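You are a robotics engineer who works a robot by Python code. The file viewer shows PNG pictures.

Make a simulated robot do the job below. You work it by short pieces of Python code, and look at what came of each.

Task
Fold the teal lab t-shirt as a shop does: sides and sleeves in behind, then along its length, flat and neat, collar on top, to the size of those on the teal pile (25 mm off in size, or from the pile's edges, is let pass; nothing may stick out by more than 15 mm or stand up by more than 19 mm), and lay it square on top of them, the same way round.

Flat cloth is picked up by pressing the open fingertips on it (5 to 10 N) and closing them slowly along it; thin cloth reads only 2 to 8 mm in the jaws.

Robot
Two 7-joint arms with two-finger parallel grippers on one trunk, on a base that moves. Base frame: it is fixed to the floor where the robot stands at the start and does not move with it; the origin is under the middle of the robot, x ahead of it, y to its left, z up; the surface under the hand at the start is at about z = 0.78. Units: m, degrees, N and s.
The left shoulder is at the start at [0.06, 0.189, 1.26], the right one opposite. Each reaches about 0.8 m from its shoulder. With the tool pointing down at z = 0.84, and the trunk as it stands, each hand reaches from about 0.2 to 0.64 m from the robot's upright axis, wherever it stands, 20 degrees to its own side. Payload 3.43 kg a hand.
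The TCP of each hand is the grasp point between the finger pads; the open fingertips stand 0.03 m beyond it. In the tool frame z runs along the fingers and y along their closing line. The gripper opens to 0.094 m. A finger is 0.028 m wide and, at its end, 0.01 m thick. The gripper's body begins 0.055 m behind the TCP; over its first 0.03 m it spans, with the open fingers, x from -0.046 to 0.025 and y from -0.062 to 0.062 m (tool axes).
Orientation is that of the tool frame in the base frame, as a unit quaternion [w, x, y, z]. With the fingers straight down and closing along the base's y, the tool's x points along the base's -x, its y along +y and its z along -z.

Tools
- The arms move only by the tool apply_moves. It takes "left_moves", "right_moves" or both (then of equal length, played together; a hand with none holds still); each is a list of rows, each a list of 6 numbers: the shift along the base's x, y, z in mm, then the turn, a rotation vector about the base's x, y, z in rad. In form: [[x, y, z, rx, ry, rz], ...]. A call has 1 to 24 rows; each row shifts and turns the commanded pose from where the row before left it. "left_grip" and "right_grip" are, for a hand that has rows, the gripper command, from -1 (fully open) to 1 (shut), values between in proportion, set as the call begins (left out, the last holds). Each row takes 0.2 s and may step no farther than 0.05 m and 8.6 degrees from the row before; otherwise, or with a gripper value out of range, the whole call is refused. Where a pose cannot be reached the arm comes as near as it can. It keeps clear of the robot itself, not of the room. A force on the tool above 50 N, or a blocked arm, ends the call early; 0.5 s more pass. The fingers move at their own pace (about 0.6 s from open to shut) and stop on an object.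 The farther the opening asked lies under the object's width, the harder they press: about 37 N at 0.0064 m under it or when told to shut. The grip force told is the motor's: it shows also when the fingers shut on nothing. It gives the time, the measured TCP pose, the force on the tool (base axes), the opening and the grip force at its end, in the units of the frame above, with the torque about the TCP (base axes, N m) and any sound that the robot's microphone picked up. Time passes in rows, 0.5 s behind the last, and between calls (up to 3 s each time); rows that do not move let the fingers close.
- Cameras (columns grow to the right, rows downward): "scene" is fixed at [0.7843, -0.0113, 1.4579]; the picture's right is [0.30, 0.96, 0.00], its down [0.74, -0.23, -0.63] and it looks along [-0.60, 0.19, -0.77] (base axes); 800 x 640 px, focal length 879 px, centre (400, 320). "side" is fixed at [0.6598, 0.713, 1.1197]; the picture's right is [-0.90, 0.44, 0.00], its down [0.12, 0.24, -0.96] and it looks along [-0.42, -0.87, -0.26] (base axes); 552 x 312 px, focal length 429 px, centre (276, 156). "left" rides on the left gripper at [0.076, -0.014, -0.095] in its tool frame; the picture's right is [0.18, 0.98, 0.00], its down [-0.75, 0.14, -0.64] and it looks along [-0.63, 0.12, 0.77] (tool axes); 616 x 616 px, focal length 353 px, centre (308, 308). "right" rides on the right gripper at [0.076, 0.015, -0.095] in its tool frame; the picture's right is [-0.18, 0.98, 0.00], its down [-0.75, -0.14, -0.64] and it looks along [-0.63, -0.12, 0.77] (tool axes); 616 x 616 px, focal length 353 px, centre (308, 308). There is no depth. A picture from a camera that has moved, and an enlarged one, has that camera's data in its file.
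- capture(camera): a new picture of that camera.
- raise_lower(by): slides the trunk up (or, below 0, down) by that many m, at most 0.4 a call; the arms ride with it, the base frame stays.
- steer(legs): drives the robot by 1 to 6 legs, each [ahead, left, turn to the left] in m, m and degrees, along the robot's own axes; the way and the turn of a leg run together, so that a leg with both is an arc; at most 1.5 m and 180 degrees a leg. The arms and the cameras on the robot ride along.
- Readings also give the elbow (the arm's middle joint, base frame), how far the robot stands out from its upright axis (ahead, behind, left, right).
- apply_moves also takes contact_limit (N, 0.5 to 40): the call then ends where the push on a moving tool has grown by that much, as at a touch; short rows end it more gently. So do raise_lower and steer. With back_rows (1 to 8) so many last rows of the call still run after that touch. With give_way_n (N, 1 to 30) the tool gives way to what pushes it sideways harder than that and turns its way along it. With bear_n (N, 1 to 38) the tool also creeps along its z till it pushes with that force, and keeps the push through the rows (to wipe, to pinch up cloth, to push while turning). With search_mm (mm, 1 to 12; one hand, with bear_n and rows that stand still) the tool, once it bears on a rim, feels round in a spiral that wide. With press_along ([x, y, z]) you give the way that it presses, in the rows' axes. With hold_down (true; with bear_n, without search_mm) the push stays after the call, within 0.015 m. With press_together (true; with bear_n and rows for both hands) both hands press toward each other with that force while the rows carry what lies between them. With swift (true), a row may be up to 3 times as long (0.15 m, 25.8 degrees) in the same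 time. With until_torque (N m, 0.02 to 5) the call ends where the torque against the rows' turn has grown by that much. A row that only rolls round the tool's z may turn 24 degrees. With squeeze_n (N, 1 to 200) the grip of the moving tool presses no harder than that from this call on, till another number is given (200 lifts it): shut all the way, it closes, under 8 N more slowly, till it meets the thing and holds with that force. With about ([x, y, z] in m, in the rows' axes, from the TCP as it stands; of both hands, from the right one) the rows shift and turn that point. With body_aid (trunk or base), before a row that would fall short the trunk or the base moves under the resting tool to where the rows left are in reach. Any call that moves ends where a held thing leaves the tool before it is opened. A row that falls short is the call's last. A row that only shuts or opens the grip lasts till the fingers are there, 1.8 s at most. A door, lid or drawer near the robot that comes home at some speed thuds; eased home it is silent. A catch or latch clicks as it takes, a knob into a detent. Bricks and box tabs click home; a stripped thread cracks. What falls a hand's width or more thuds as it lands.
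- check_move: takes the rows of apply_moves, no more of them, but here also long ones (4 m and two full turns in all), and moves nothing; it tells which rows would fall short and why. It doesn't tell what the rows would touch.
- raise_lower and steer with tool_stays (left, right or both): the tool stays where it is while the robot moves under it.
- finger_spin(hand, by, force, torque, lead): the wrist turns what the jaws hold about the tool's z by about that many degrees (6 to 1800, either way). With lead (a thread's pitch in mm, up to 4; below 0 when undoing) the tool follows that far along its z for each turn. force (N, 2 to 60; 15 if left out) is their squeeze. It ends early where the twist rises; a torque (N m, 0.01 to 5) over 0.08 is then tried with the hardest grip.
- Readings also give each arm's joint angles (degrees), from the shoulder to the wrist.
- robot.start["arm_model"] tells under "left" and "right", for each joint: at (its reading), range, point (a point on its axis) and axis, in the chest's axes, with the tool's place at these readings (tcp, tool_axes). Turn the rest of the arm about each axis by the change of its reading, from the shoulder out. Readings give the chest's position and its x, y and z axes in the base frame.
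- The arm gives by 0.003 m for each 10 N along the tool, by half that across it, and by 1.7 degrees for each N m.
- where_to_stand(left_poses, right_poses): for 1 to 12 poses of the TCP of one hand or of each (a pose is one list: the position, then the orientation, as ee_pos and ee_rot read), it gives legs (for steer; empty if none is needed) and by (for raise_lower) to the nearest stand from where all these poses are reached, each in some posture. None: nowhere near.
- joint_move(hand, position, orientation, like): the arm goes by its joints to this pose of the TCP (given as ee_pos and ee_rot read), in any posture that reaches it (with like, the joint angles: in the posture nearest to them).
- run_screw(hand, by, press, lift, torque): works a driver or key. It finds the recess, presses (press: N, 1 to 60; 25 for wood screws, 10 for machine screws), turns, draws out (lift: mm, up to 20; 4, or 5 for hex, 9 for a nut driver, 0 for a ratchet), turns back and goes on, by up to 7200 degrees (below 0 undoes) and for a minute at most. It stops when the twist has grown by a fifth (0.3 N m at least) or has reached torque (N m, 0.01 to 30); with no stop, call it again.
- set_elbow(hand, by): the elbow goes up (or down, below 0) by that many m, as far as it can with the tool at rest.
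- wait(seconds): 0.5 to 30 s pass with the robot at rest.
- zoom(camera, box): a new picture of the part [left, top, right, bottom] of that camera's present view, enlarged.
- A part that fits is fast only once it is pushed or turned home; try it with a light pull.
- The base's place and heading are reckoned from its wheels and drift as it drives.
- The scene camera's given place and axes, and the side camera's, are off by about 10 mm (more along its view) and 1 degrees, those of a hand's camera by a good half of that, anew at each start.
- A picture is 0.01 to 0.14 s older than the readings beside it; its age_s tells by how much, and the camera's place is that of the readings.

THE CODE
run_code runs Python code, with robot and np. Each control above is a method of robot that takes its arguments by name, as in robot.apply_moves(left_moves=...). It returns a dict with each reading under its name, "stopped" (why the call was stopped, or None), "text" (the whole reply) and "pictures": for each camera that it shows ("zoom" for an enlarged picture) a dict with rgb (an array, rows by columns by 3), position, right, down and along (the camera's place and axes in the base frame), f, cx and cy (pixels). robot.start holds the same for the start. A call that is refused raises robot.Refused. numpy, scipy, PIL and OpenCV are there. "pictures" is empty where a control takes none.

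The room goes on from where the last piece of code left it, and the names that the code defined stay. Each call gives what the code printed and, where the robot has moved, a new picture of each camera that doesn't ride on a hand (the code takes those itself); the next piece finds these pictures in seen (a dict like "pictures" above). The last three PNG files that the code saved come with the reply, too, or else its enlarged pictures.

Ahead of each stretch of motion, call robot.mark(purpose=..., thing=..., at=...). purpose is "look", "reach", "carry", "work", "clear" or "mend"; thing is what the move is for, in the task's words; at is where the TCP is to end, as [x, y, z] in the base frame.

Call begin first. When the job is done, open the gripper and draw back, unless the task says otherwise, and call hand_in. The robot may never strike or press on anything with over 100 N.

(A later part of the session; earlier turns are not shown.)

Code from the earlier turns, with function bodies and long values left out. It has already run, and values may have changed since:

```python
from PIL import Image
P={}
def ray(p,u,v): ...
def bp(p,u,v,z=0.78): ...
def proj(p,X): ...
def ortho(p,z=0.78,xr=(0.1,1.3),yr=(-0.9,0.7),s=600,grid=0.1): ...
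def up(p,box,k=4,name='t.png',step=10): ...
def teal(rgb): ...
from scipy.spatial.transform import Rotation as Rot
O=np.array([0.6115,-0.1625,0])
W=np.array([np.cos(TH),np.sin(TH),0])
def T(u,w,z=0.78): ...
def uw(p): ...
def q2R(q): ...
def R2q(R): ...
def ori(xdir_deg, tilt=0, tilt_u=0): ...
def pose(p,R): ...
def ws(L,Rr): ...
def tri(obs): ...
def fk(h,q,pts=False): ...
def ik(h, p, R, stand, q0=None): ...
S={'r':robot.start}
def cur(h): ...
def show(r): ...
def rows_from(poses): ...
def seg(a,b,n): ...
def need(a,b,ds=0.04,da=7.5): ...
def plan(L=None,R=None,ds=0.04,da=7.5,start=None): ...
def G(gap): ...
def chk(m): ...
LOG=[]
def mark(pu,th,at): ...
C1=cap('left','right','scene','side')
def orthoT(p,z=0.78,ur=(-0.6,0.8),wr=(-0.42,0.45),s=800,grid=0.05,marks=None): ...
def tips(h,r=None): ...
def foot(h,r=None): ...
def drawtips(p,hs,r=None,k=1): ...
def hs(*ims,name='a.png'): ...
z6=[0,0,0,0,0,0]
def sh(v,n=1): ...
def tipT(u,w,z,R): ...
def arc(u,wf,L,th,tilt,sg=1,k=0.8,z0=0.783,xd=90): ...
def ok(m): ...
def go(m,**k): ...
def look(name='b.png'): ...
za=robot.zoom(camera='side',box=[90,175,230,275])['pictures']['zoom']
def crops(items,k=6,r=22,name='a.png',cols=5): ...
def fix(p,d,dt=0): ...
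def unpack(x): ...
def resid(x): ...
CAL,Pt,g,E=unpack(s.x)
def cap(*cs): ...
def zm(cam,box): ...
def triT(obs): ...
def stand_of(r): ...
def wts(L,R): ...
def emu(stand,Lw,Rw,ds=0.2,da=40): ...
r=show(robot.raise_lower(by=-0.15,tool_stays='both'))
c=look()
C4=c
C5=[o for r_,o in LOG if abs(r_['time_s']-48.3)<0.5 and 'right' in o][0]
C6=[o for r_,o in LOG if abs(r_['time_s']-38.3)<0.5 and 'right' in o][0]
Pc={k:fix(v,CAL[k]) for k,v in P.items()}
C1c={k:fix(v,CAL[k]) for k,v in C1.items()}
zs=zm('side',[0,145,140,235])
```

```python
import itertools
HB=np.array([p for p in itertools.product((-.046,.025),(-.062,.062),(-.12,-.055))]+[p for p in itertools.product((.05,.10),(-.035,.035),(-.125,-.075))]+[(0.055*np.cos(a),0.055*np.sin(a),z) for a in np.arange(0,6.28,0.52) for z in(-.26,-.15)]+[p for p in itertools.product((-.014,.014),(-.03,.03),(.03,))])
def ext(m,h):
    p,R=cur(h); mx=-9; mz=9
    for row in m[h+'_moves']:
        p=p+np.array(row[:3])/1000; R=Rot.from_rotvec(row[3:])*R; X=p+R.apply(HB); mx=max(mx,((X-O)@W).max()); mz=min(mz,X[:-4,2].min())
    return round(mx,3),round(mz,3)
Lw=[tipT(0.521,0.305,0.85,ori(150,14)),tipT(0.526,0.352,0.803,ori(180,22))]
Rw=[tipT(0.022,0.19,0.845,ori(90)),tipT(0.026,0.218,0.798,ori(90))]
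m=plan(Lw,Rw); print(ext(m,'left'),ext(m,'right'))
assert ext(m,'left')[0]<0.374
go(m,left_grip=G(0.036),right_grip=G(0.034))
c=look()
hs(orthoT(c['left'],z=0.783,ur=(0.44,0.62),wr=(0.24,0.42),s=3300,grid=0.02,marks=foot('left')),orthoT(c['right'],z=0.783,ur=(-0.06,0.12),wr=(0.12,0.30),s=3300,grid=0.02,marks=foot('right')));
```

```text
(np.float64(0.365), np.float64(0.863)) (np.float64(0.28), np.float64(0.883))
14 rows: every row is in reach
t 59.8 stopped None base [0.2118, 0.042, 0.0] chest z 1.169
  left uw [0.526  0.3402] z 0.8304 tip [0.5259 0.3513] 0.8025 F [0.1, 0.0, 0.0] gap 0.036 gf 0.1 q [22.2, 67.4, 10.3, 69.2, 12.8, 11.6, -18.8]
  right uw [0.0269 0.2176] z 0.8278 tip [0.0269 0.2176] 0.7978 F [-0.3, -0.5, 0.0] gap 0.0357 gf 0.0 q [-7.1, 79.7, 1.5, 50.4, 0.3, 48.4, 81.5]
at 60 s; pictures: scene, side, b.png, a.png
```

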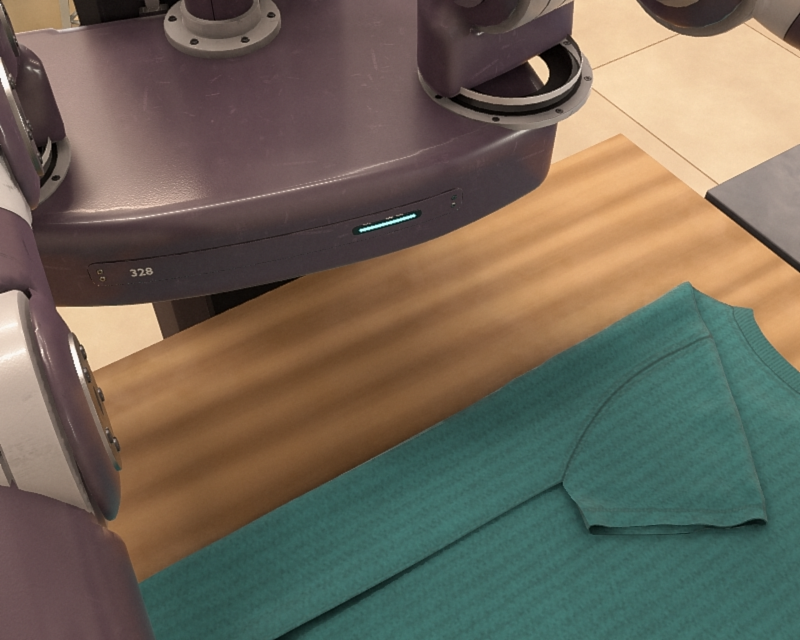

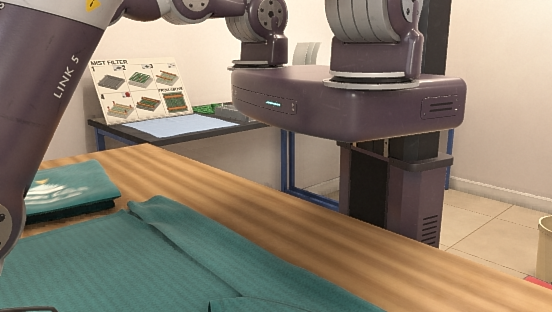

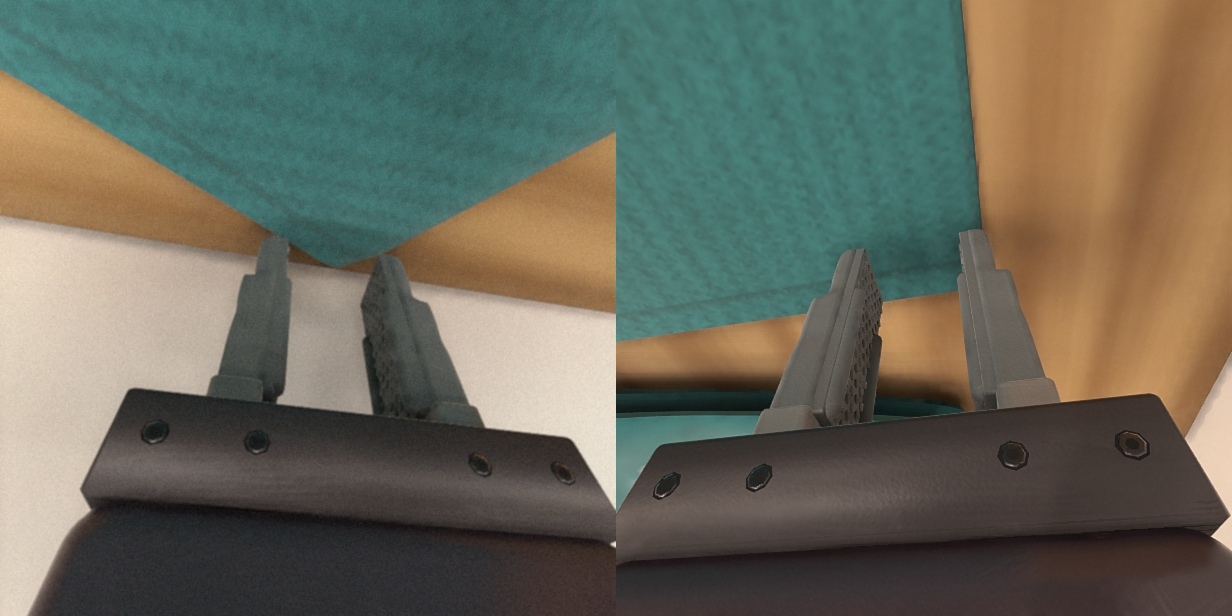

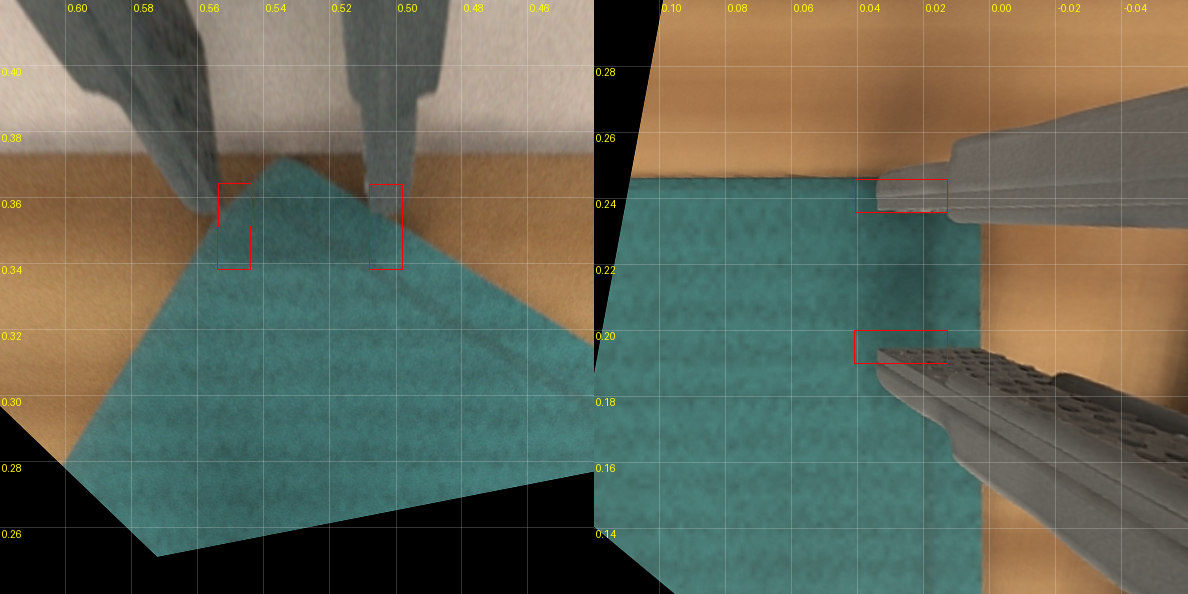

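```python
m=plan([tipT(0.526,0.351,0.783,ori(180,22))],[tipT(0.0255,0.2185,0.778,ori(90))],ds=0.005)
show(robot.apply_moves(**m,contact_limit=3))
show(robot.apply_moves(left_moves=[z6]*4,right_moves=[z6]*4,bear_n=7,press_along=[0,0,-1]))
ims=[]
for g in (0.025,0.014):
    show(robot.apply_moves(left_moves=[z6],right_moves=sh(-W*0.0055),left_grip=G(g),right_grip=G(g),bear_n=7,press_along=[0,0,-1]))
    c=cap('left','right'); ims.append(np.hstack([c['left']['rgb'][100:450],c['right']['rgb'][100:450]]))
Image.fromarray(np.vstack(ims)).save('a.png')
```

```text
t 61.4 stopped stopped in row 4 (right hand): the force on the tool changed by as much as was asked; the commanded pose now lies on the row's line, as far along as the tool got base [0.2118, 0.042, 0.0] chest z 1.169
  left uw [0.5262 0.34  ] z 0.8122 tip [0.5263 0.3514] 0.7844 F [0.2, 0.1, 0.4] gap 0.036 gf 0.1 q [22.1, 69.9, 10.8, 67.3, 13.5, 9.8, -19.2]
  right uw [0.0252 0.2194] z 0.8111 tip [0.0252 0.2193] 0.7811 F [-0.1, -0.7, 1.0] gap 0.0329 gf 0.4 q [-7.0, 83.3, 0.8, 47.0, 0.0, 48.8, 81.6]
t 62.4 stopped None base [0.2118, 0.042, 0.0] chest z 1.1692
  left uw [0.5266 0.34  ] z 0.811 tip [0.5267 0.3515] 0.7833 F [-0.4, -0.2, 7.0] gap 0.036 gf 0.0 q [22.1, 70.5, 10.8, 66.7, 13.6, 9.8, -19.3]
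  right uw [0.0251 0.219 ] z 0.8102 tip [0.0251 0.219 ] 0.7802 F [0.1, 0.0, 7.7] gap 0.0325 gf 0.0 q [-7.0, 84.0, 0.6, 46.2, 0.0, 49.2, 81.6]
t 63.4 stopped None base [0.2118, 0.042, 0.0] chest z 1.1691
  left uw [0.527  0.3404] z 0.811 tip [0.527  0.3518] 0.7833 F [-0.4, -0.1, 6.7] gap 0.0234 gf 0.4 q [22.3, 70.3, 11.1, 66.4, 15.4, 10.2, -21.1]
  right uw [0.0249 0.2145] z 0.8104 tip [0.0249 0.2145] 0.7804 F [1.2, 0.3, 5.9] gap 0.0252 gf 0.0 q [-6.9, 81.9, 1.9, 48.8, -0.1, 47.2, 81.1]
t 64.2 stopped None base [0.2118, 0.042, 0.0] chest z 1.1692
  left uw [0.5269 0.3403] z 0.811 tip [0.5269 0.3518] 0.7833 F [-0.1, 0.7, 6.2] gap 0.0136 gf 1.1 q [22.3, 70.2, 11.2, 66.5, 15.6, 10.0, -21.3]
  right uw [0.0249 0.2092] z 0.8104 tip [0.0248 0.2093] 0.7804 F [2.1, -0.4, 7.3] gap 0.0129 gf 0.1 q [-6.9, 80.1, 3.1, 51.3, -0.2, 45.2, 81.2]
at 64 s; pictures: scene, side, a.png
```

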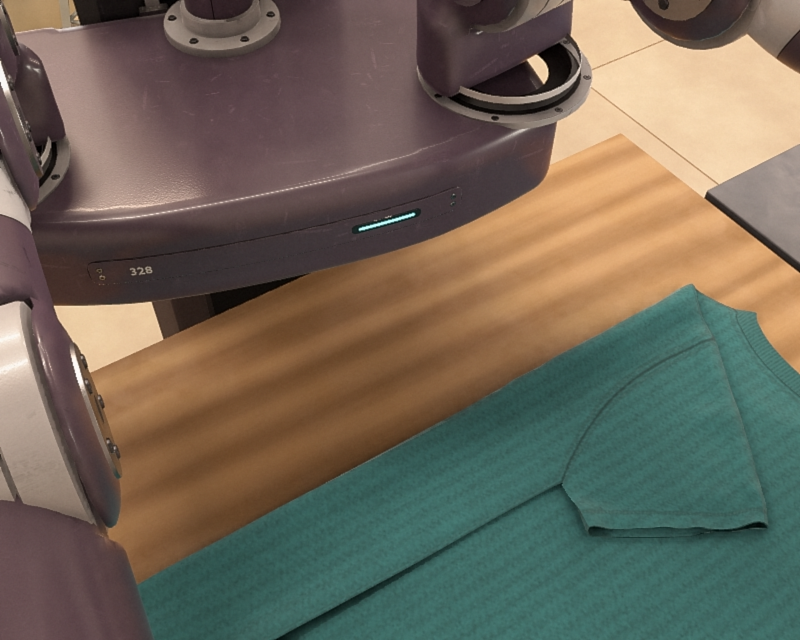

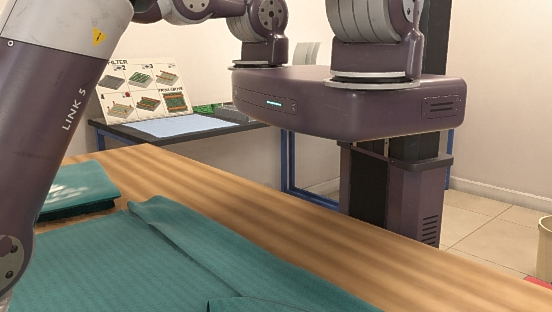

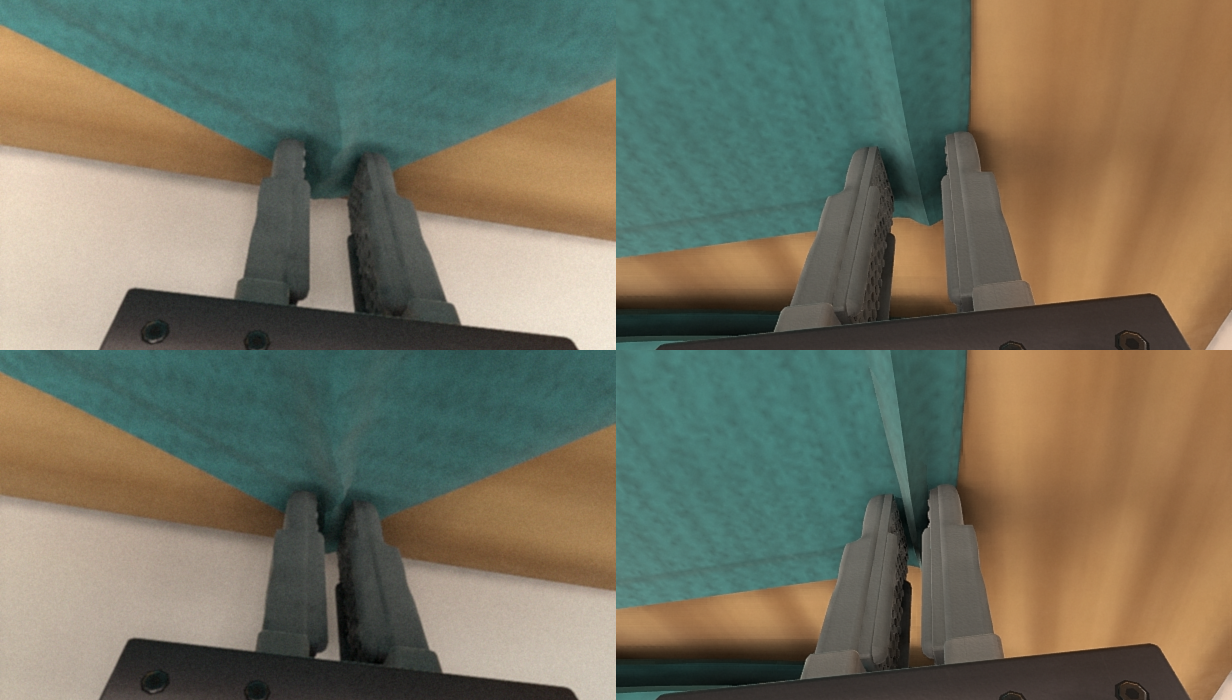

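```python
show(robot.apply_moves(left_moves=[z6]*2,right_moves=sh(-W*0.005)+[z6],left_grip=1,right_grip=1,bear_n=6,press_along=[0,0,-1]))
c=look()
def Qp(u,w,h,t,xd=180):
    R=ori(xd,t); M=R.as_matrix(); return (T(u,w,0.780+h)-0.03*M[:,2]-0.012*M[:,0],R)
print(uw(cur('left')[0]+cur('left')[1].apply([0.012,0,0.03])))
lp=[(0.325,0.025,22),(0.295,0.058,22),(0.25,0.105,22),(0.20,0.147,22),(0.155,0.168,22),(0.11,0.152,20),(0.06,0.112,16),(0.005,0.064,12),(-0.028,0.036,8)]
rp=[(0.200,0.008,0),(0.192,0.018,0),(0.178,0.032,0),(0.162,0.046,0),(0.146,0.055,0),(0.125,0.049,0),(0.105,0.036,3),(0.089,0.024,6),(0.08,0.016,8)]
Lw=[Qp(0.527,w,h,t) for w,h,t in lp]; Rw=[tipT(0.025,w,0.781+h,ori(90,t)) for w,h,t in rp]
m=plan(Lw,Rw,ds=0.032); print(ext(m,'left')); ok(m)
```

```text
t 65.0 stopped None base [0.2118, 0.042, 0.0] chest z 1.1691
  left uw [0.5266 0.3405] z 0.8111 tip [0.5267 0.352 ] 0.7834 F [-0.3, 0.9, 6.9] gap 0.0028 gf 37.2 q [22.1, 70.5, 10.5, 66.8, 13.1, 10.0, -18.8]
  right uw [0.025  0.2041] z 0.8105 tip [0.0248 0.2043] 0.7805 F [1.7, -0.4, 5.7] gap 0.0056 gf 7.0 q [-6.8, 78.3, 4.3, 53.6, -0.3, 43.2, 81.2]
[0.5266 0.3409]
(np.float64(0.349), np.float64(0.869))
20 rows: every row is in reach
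at 65 s; pictures: scene, side, b.png
```

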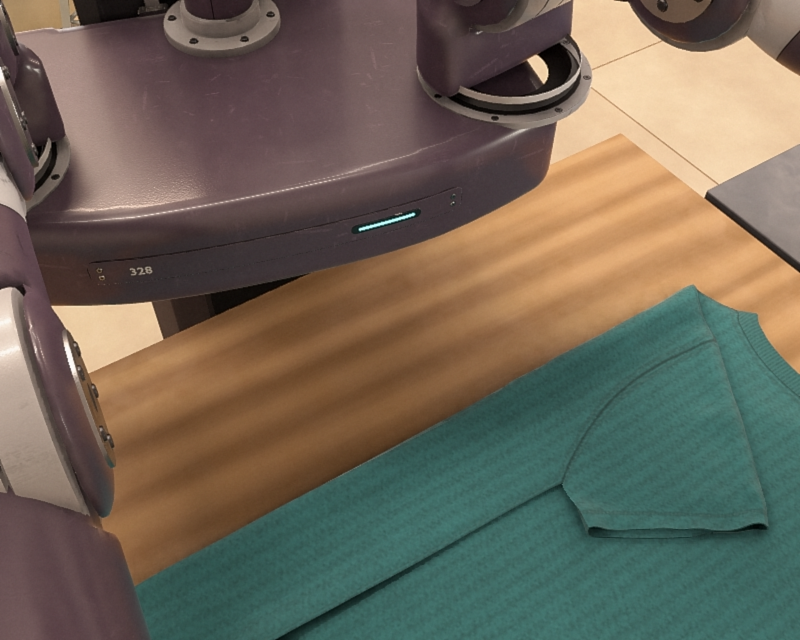

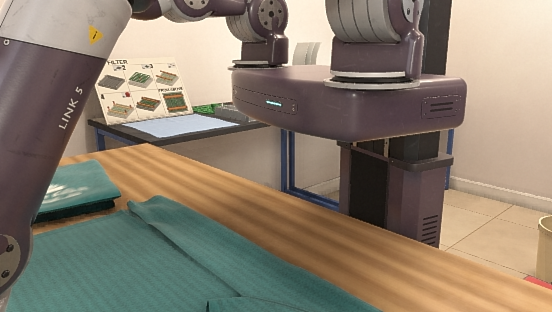

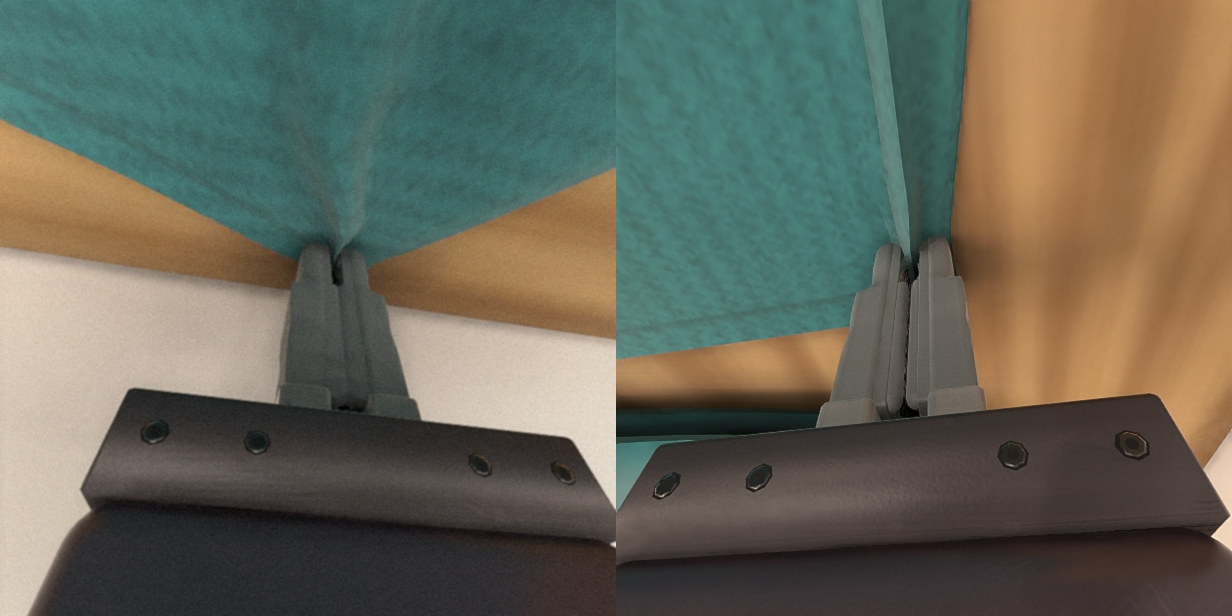

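```python
mark('work','teal lab t-shirt, fold far side and sleeve in',Lw[-1][0])
go(plan(Lw[:5],Rw[:5],ds=0.03),left_grip=1,right_grip=1)
c=look()
```

```text
12 rows: every row is in reach
t 67.9 stopped None base [0.2118, 0.042, 0.0] chest z 1.1691
  left uw [0.5264 0.1536] z 0.9778 tip [0.5262 0.1648] 0.95 F [0.3, 0.1, -0.3] gap 0.0028 gf 36.5 q [26.4, 1.0, 52.2, 100.2, 40.4, 6.6, -50.2]
  right uw [0.0243 0.1439] z 0.8634 tip [0.0244 0.1437] 0.8334 F [0.3, -0.3, -0.3] gap 0.0056 gf 7.5 q [-5.6, 57.6, 12.5, 76.4, 0.1, 33.7, 80.1]
at 69 s; pictures: scene, side, b.png
```

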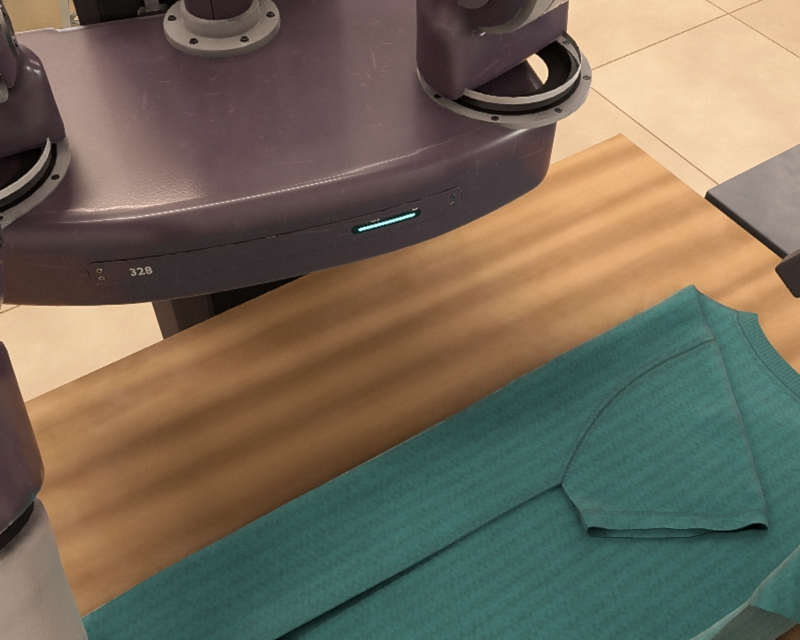

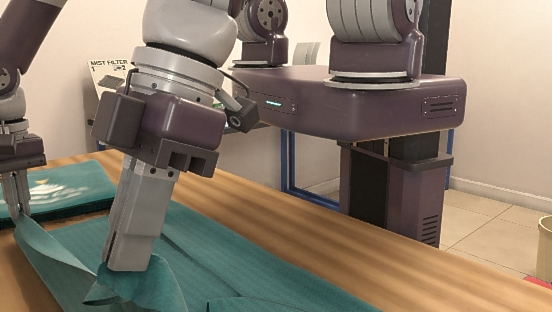

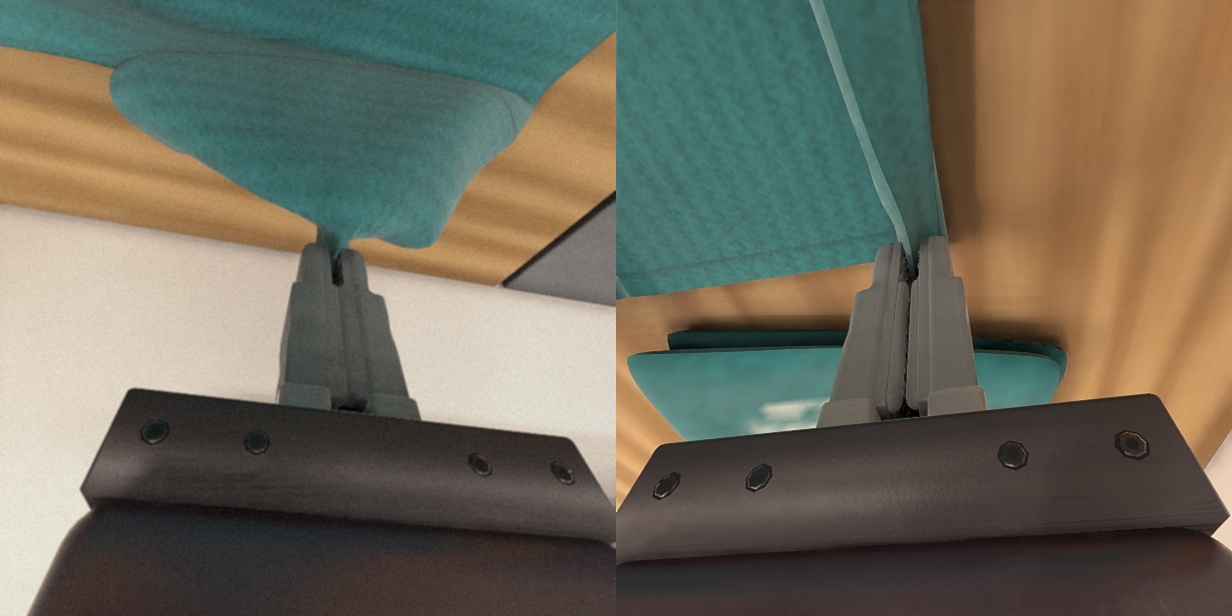

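```python
go(plan(Lw[5:],Rw[5:],ds=0.028))
c=look()
orthoT(c['scene'],z=0.787,ur=(-0.05,0.8),wr=(-0.2,0.22),s=1300).save('c.png')
hs(orthoT(c['left'],z=0.787,ur=(0.3,0.75),wr=(-0.2,0.22),s=1300),orthoT(c['right'],z=0.787,ur=(-0.1,0.2),wr=(-0.2,0.22),s=1300));
```

```text
10 rows: every row is in reach
t 71.4 stopped None base [0.2118, 0.042, 0.0] chest z 1.1592
  left uw [ 0.5271 -0.0188] z 0.8479 tip [ 0.527  -0.0147] 0.8182 F [0.3, -0.2, 0.1] gap 0.0028 gf 37.2 q [33.9, -18.7, 94.6, 96.3, 81.6, 2.6, -100.0]
  right uw [0.025  0.0763] z 0.8268 tip [0.025  0.0805] 0.7971 F [-0.3, 0.1, 0.3] gap 0.0053 gf 7.3 q [-3.1, 46.1, 26.6, 92.7, 14.9, 6.8, 62.6]
at 74 s; pictures: scene, side, b.png, c.png, a.png
```

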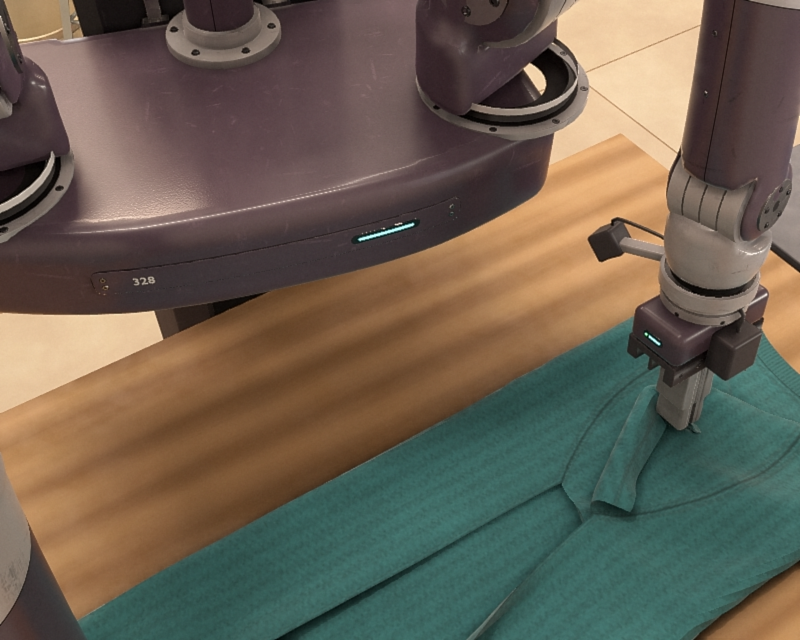

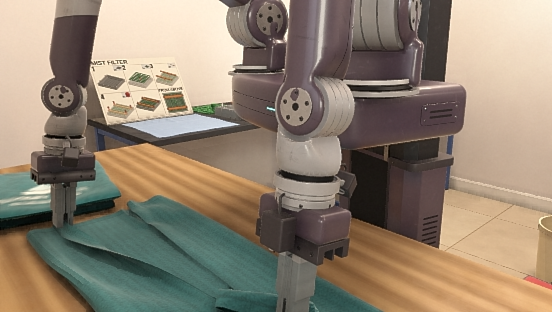

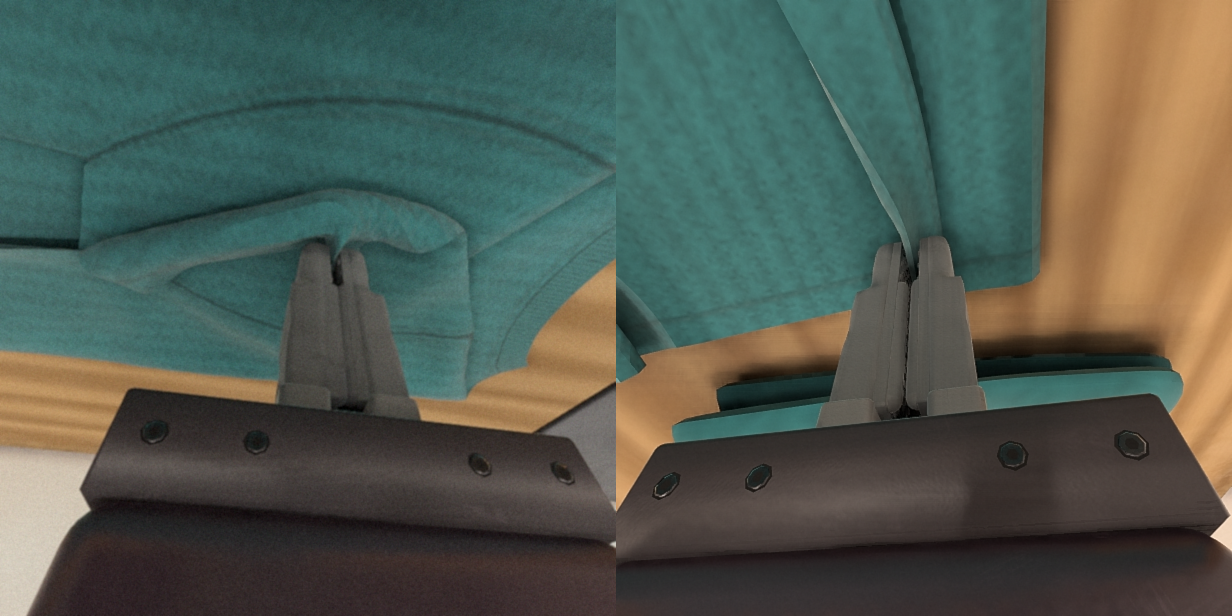

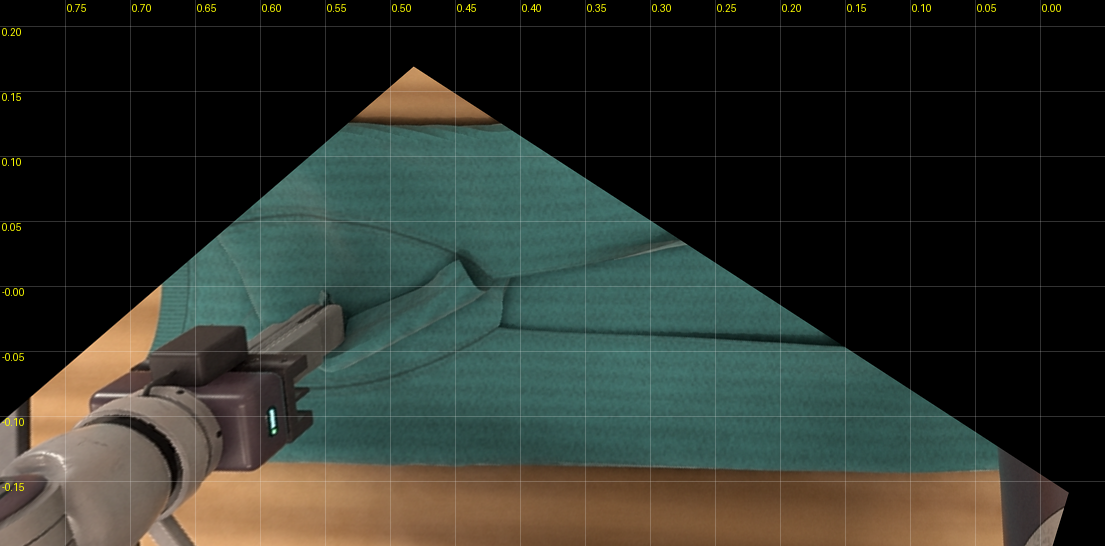

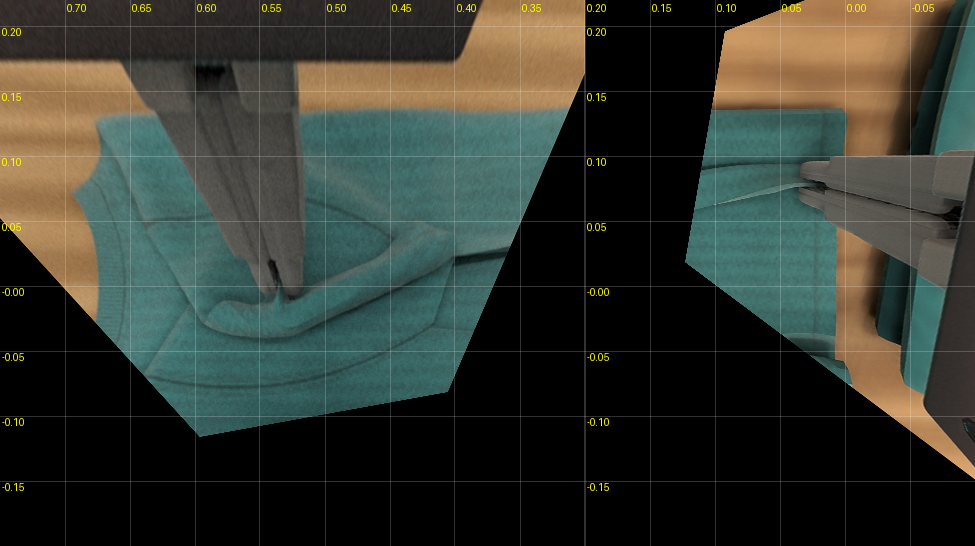

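```python
lp=[(0.03,0.085,10),(0.10,0.145,14),(0.17,0.18,18),(0.225,0.175,22),(0.27,0.148,22)]
rp=[(0.095,0.026,6),(0.115,0.042,3),(0.138,0.055,0),(0.155,0.055,0),(0.167,0.047,0)]
Lw=[Qp(0.527,w,h,t) for w,h,t in lp]; Rw=[tipT(0.025,w,0.781+h,ori(90,t)) for w,h,t in rp]
mark('mend','teal lab t-shirt, reset the far crease',Lw[-1][0])
go(plan(Lw,Rw,ds=0.034))
c=look()
hs(orthoT(c['left'],z=0.783,ur=(0.3,0.75),wr=(-0.1,0.38),s=1200),Image.fromarray(zm('scene',[560,400,800,640])['rgb']));
```

```text
13 rows: every row is in reach
t 78.2 stopped None base [0.2118, 0.042, 0.0] chest z 1.1596
  left uw [0.5271 0.2692] z 0.9591 tip [0.5272 0.2804] 0.9313 F [0.0, -0.2, -0.4] gap 0.0028 gf 37.5 q [23.4, 50.6, -13.2, 111.9, 18.5, 9.1, -25.4]
  right uw [0.0248 0.1675] z 0.8576 tip [0.0248 0.1676] 0.8276 F [0.3, 0.0, -0.1] gap 0.0053 gf 7.6 q [-6.1, 59.8, 12.8, 69.1, 0.0, 38.2, 80.6]
at 82 s; pictures: scene, side, b.png, a.png
```

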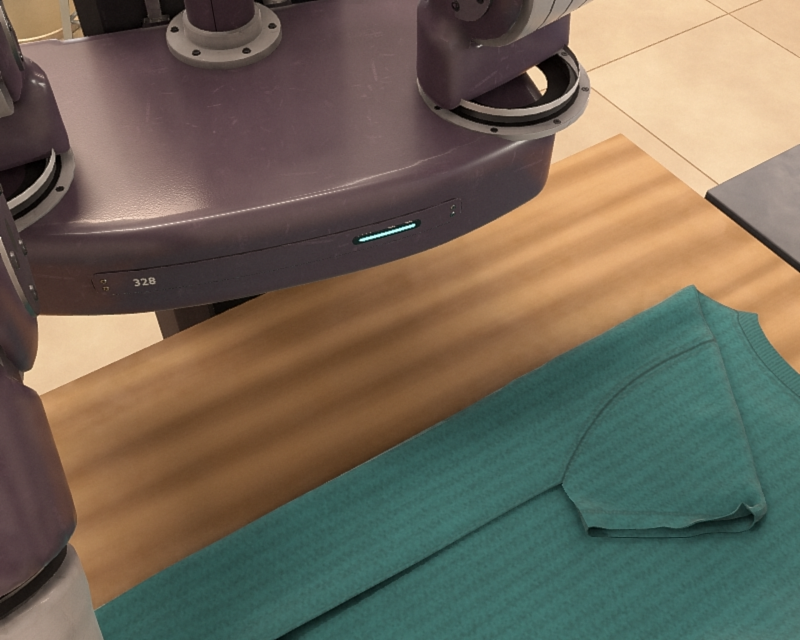

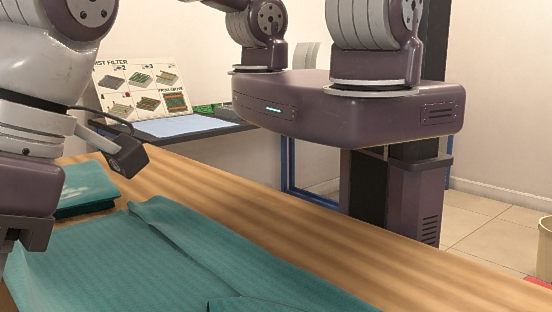

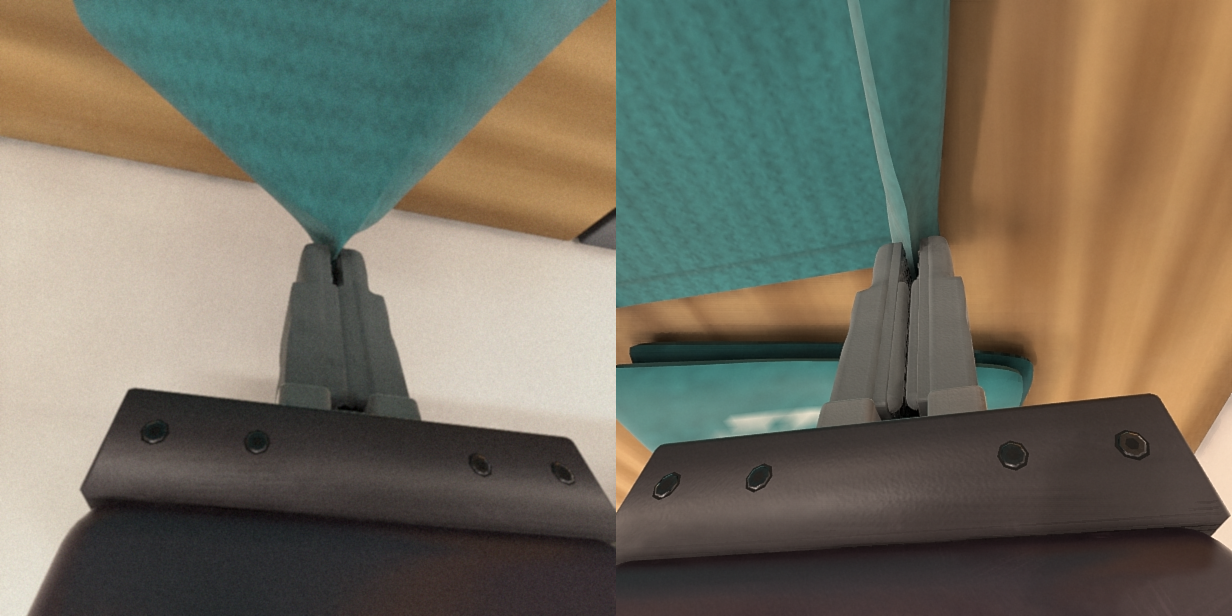

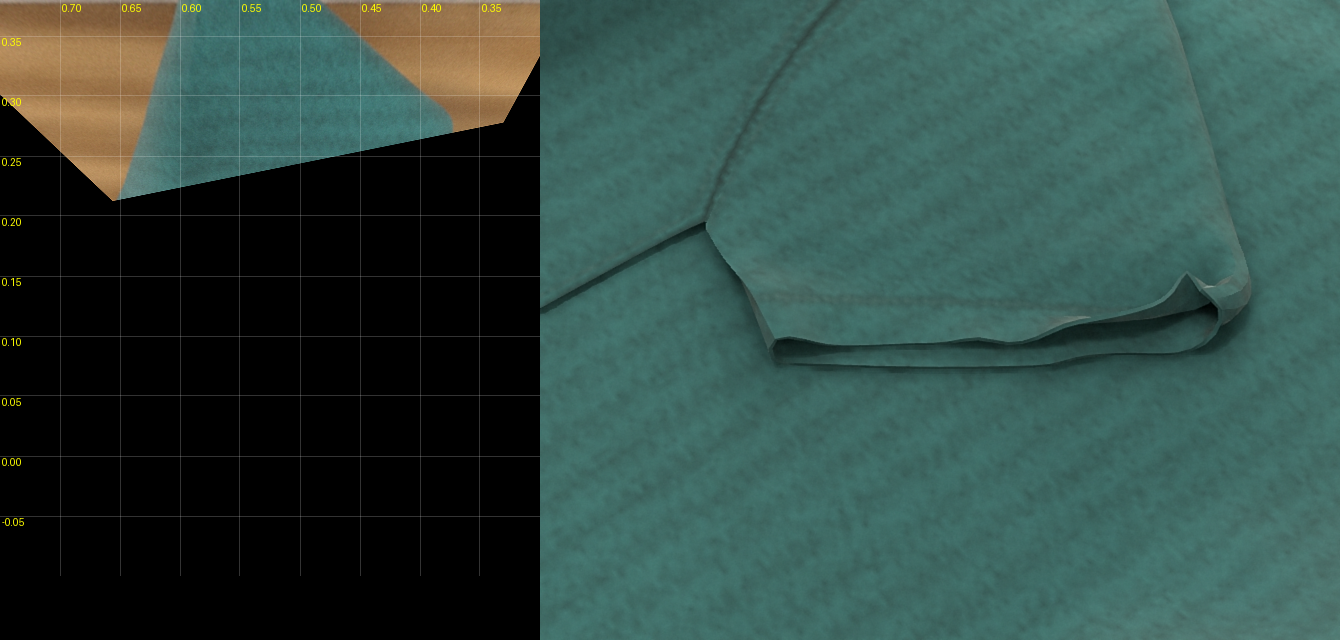

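```python
za=zm('scene',[690,470,790,550]); zb=zm('side',[170,270,290,312])
hs(up(za,(0,0,800,640),1,None,20),up(zb,(0,0,552,312),1,None,20))
```

```text
at 84 s; pictures: a.png
```

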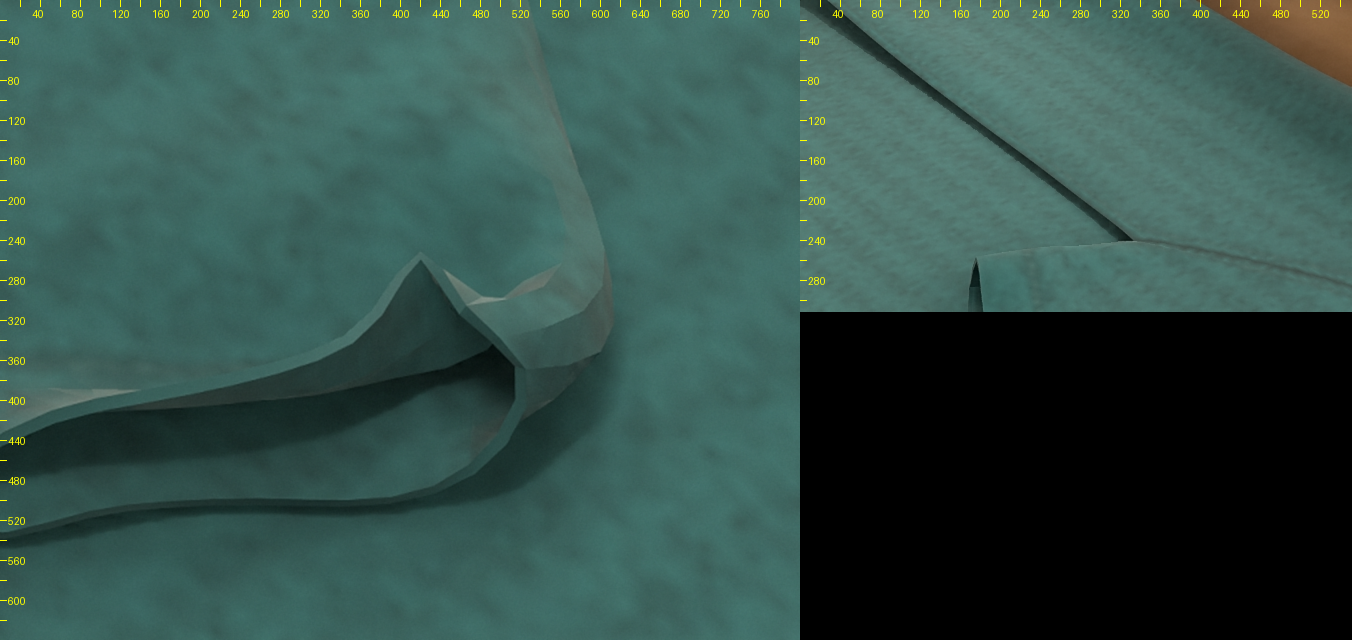

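```python
lp=[(0.225,0.14,22),(0.18,0.143,22),(0.14,0.128,22),(0.09,0.092,20),(0.04,0.056,18),(0.006,0.034,16)]
rp=[(0.158,0.05,0),(0.146,0.053,0),(0.128,0.047,0),(0.107,0.036,2),(0.091,0.024,4),(0.081,0.016,6)]
Lw=[Qp(0.528,w,h,t) for w,h,t in lp]; Rw=[tipT(0.025,w,0.781+h,ori(90,t)) for w,h,t in rp]
mark('work','teal lab t-shirt, fold far side and sleeve in',Lw[-1][0])
m=plan(Lw,Rw,ds=0.028)
if not ok(m):
    lp[-2:]=[(0.04,0.056,14),(0.006,0.034,10)]; Lw=[Qp(0.528,w,h,t) for w,h,t in lp]; m=plan(Lw,Rw,ds=0.028)
go(m)
c=look()
orthoT(c['scene'],z=0.787,ur=(-0.05,0.8),wr=(-0.2,0.22),s=1300).save('c.png')
hs(orthoT(c['left'],z=0.793,ur=(0.3,0.75),wr=(-0.2,0.22),s=1300),orthoT(c['right'],z=0.787,ur=(-0.1,0.2),wr=(-0.2,0.22),s=1300));
```

```text
14 rows: every row is in reach
14 rows: every row is in reach
t 87.2 stopped None base [0.2118, 0.042, 0.0] chest z 1.1542
  left uw [0.5286 0.0093] z 0.8456 tip [0.5286 0.0176] 0.8168 F [0.3, 0.1, 0.1] gap 0.0032 gf 36.8 q [34.3, -16.5, 93.6, 96.4, 149.5, 10.2, -168.0]
  right uw [0.0251 0.077 ] z 0.8269 tip [0.0249 0.0801] 0.7971 F [-0.1, -0.4, 0.4] gap 0.0056 gf 7.4 q [-3.5, 51.5, 15.2, 98.4, 6.2, 9.3, 72.0]
at 87 s; pictures: scene, side, b.png, c.png, a.png
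```

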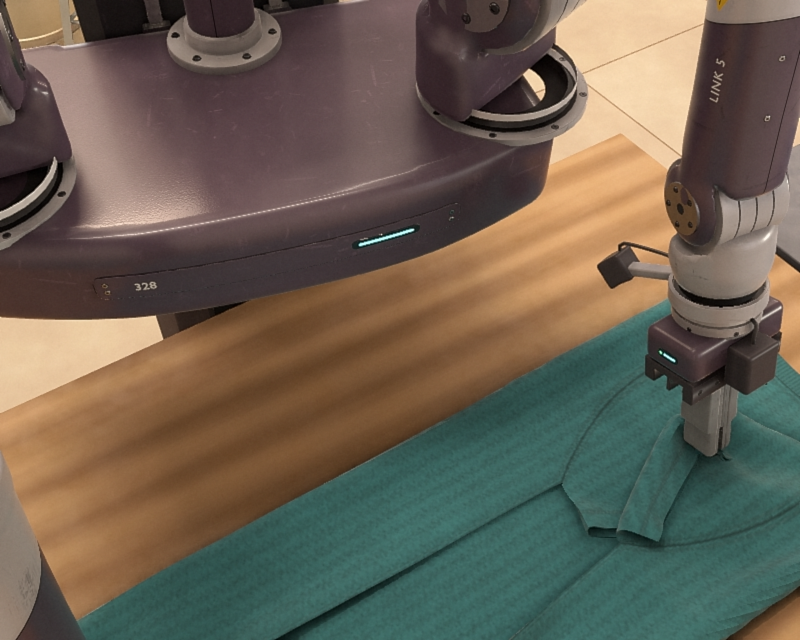

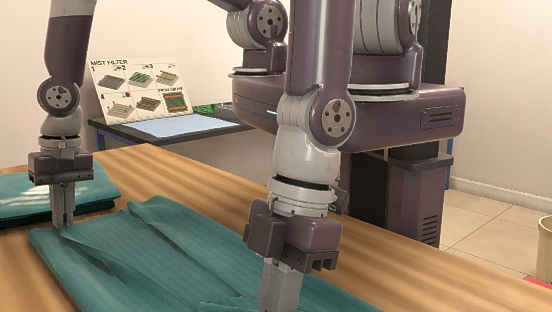

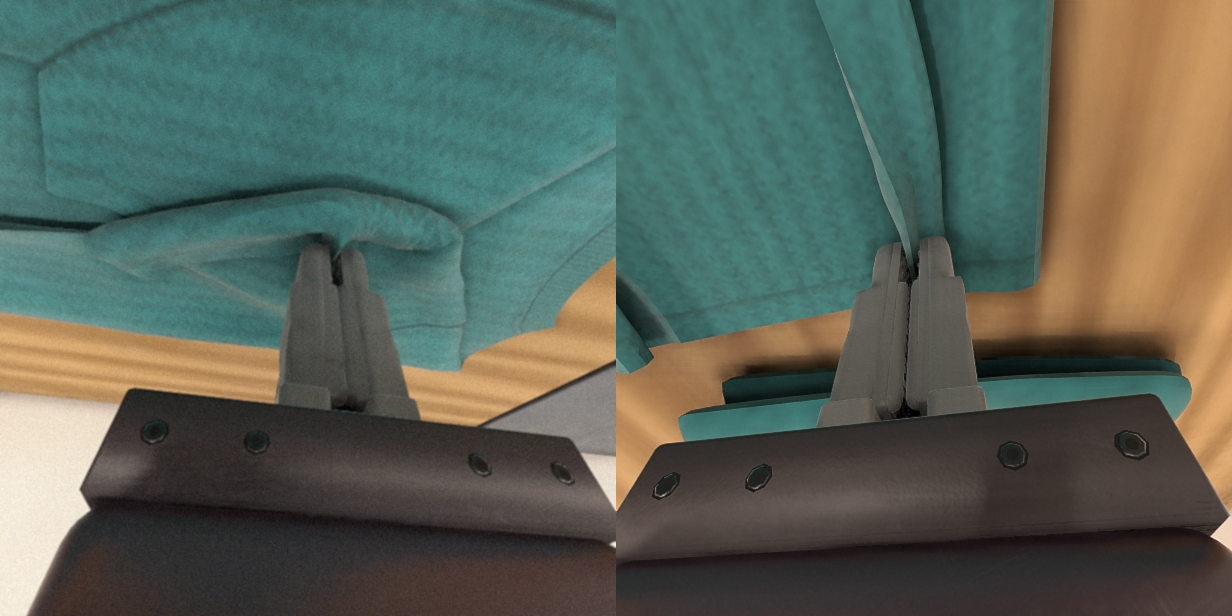

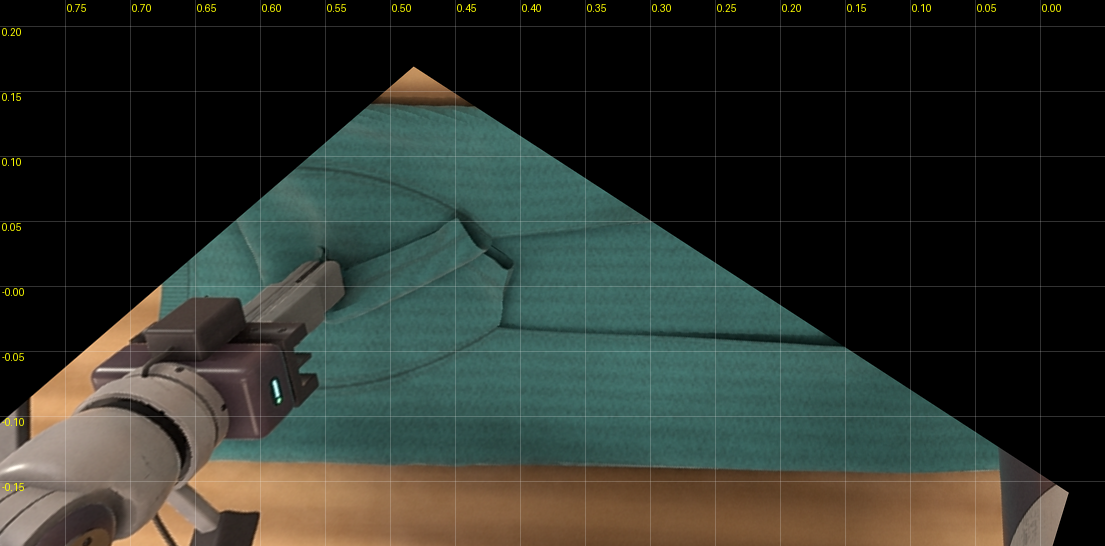

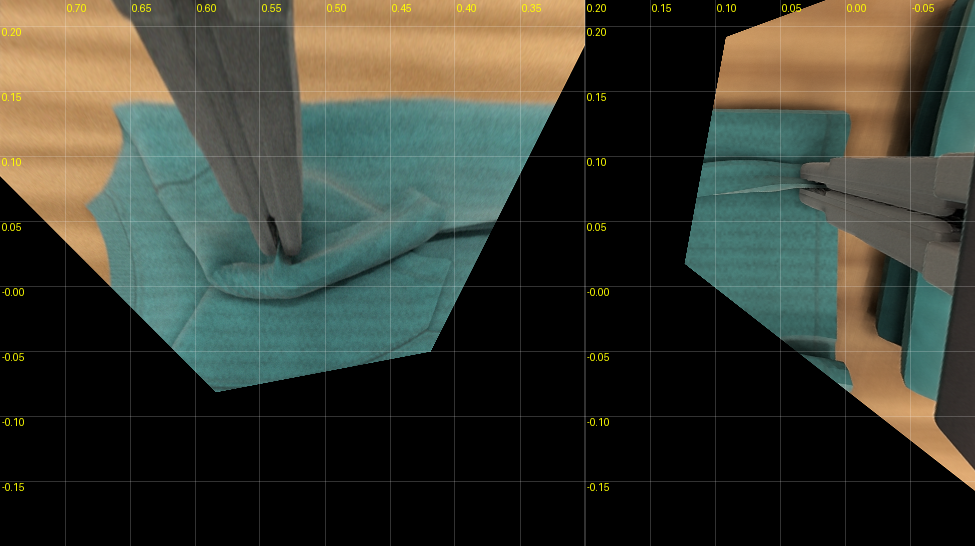

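```python
Lw=[Qp(0.529,-0.012,0.026,12),Qp(0.53,-0.032,0.022,7)]
m=plan(Lw,None,ds=0.008,da=2.5)
go(m)
c=look()
orthoT(c['scene'],z=0.787,ur=(0.3,0.8),wr=(-0.2,0.22),s=1800).save('c.png')
```

```text
6 rows: every row is in reach
t 88.9 stopped None base [0.2118, 0.042, 0.0] chest z 1.1603
  left uw [ 0.5297 -0.0235] z 0.8331 tip [ 0.5297 -0.0198] 0.8033 F [0.8, 0.2, 0.1] gap 0.0032 gf 37.2 q [34.6, -9.9, 91.4, 95.9, 151.7, 4.7, -170.8]
  right uw [0.0251 0.0774] z 0.8273 tip [0.025  0.0803] 0.7974 F [-0.6, -0.1, -0.1] gap 0.0053 gf 7.8 q [-3.5, 52.8, 14.6, 98.2, 6.5, 8.8, 71.7]
at 89 s; pictures: scene, side, b.png, c.png
```

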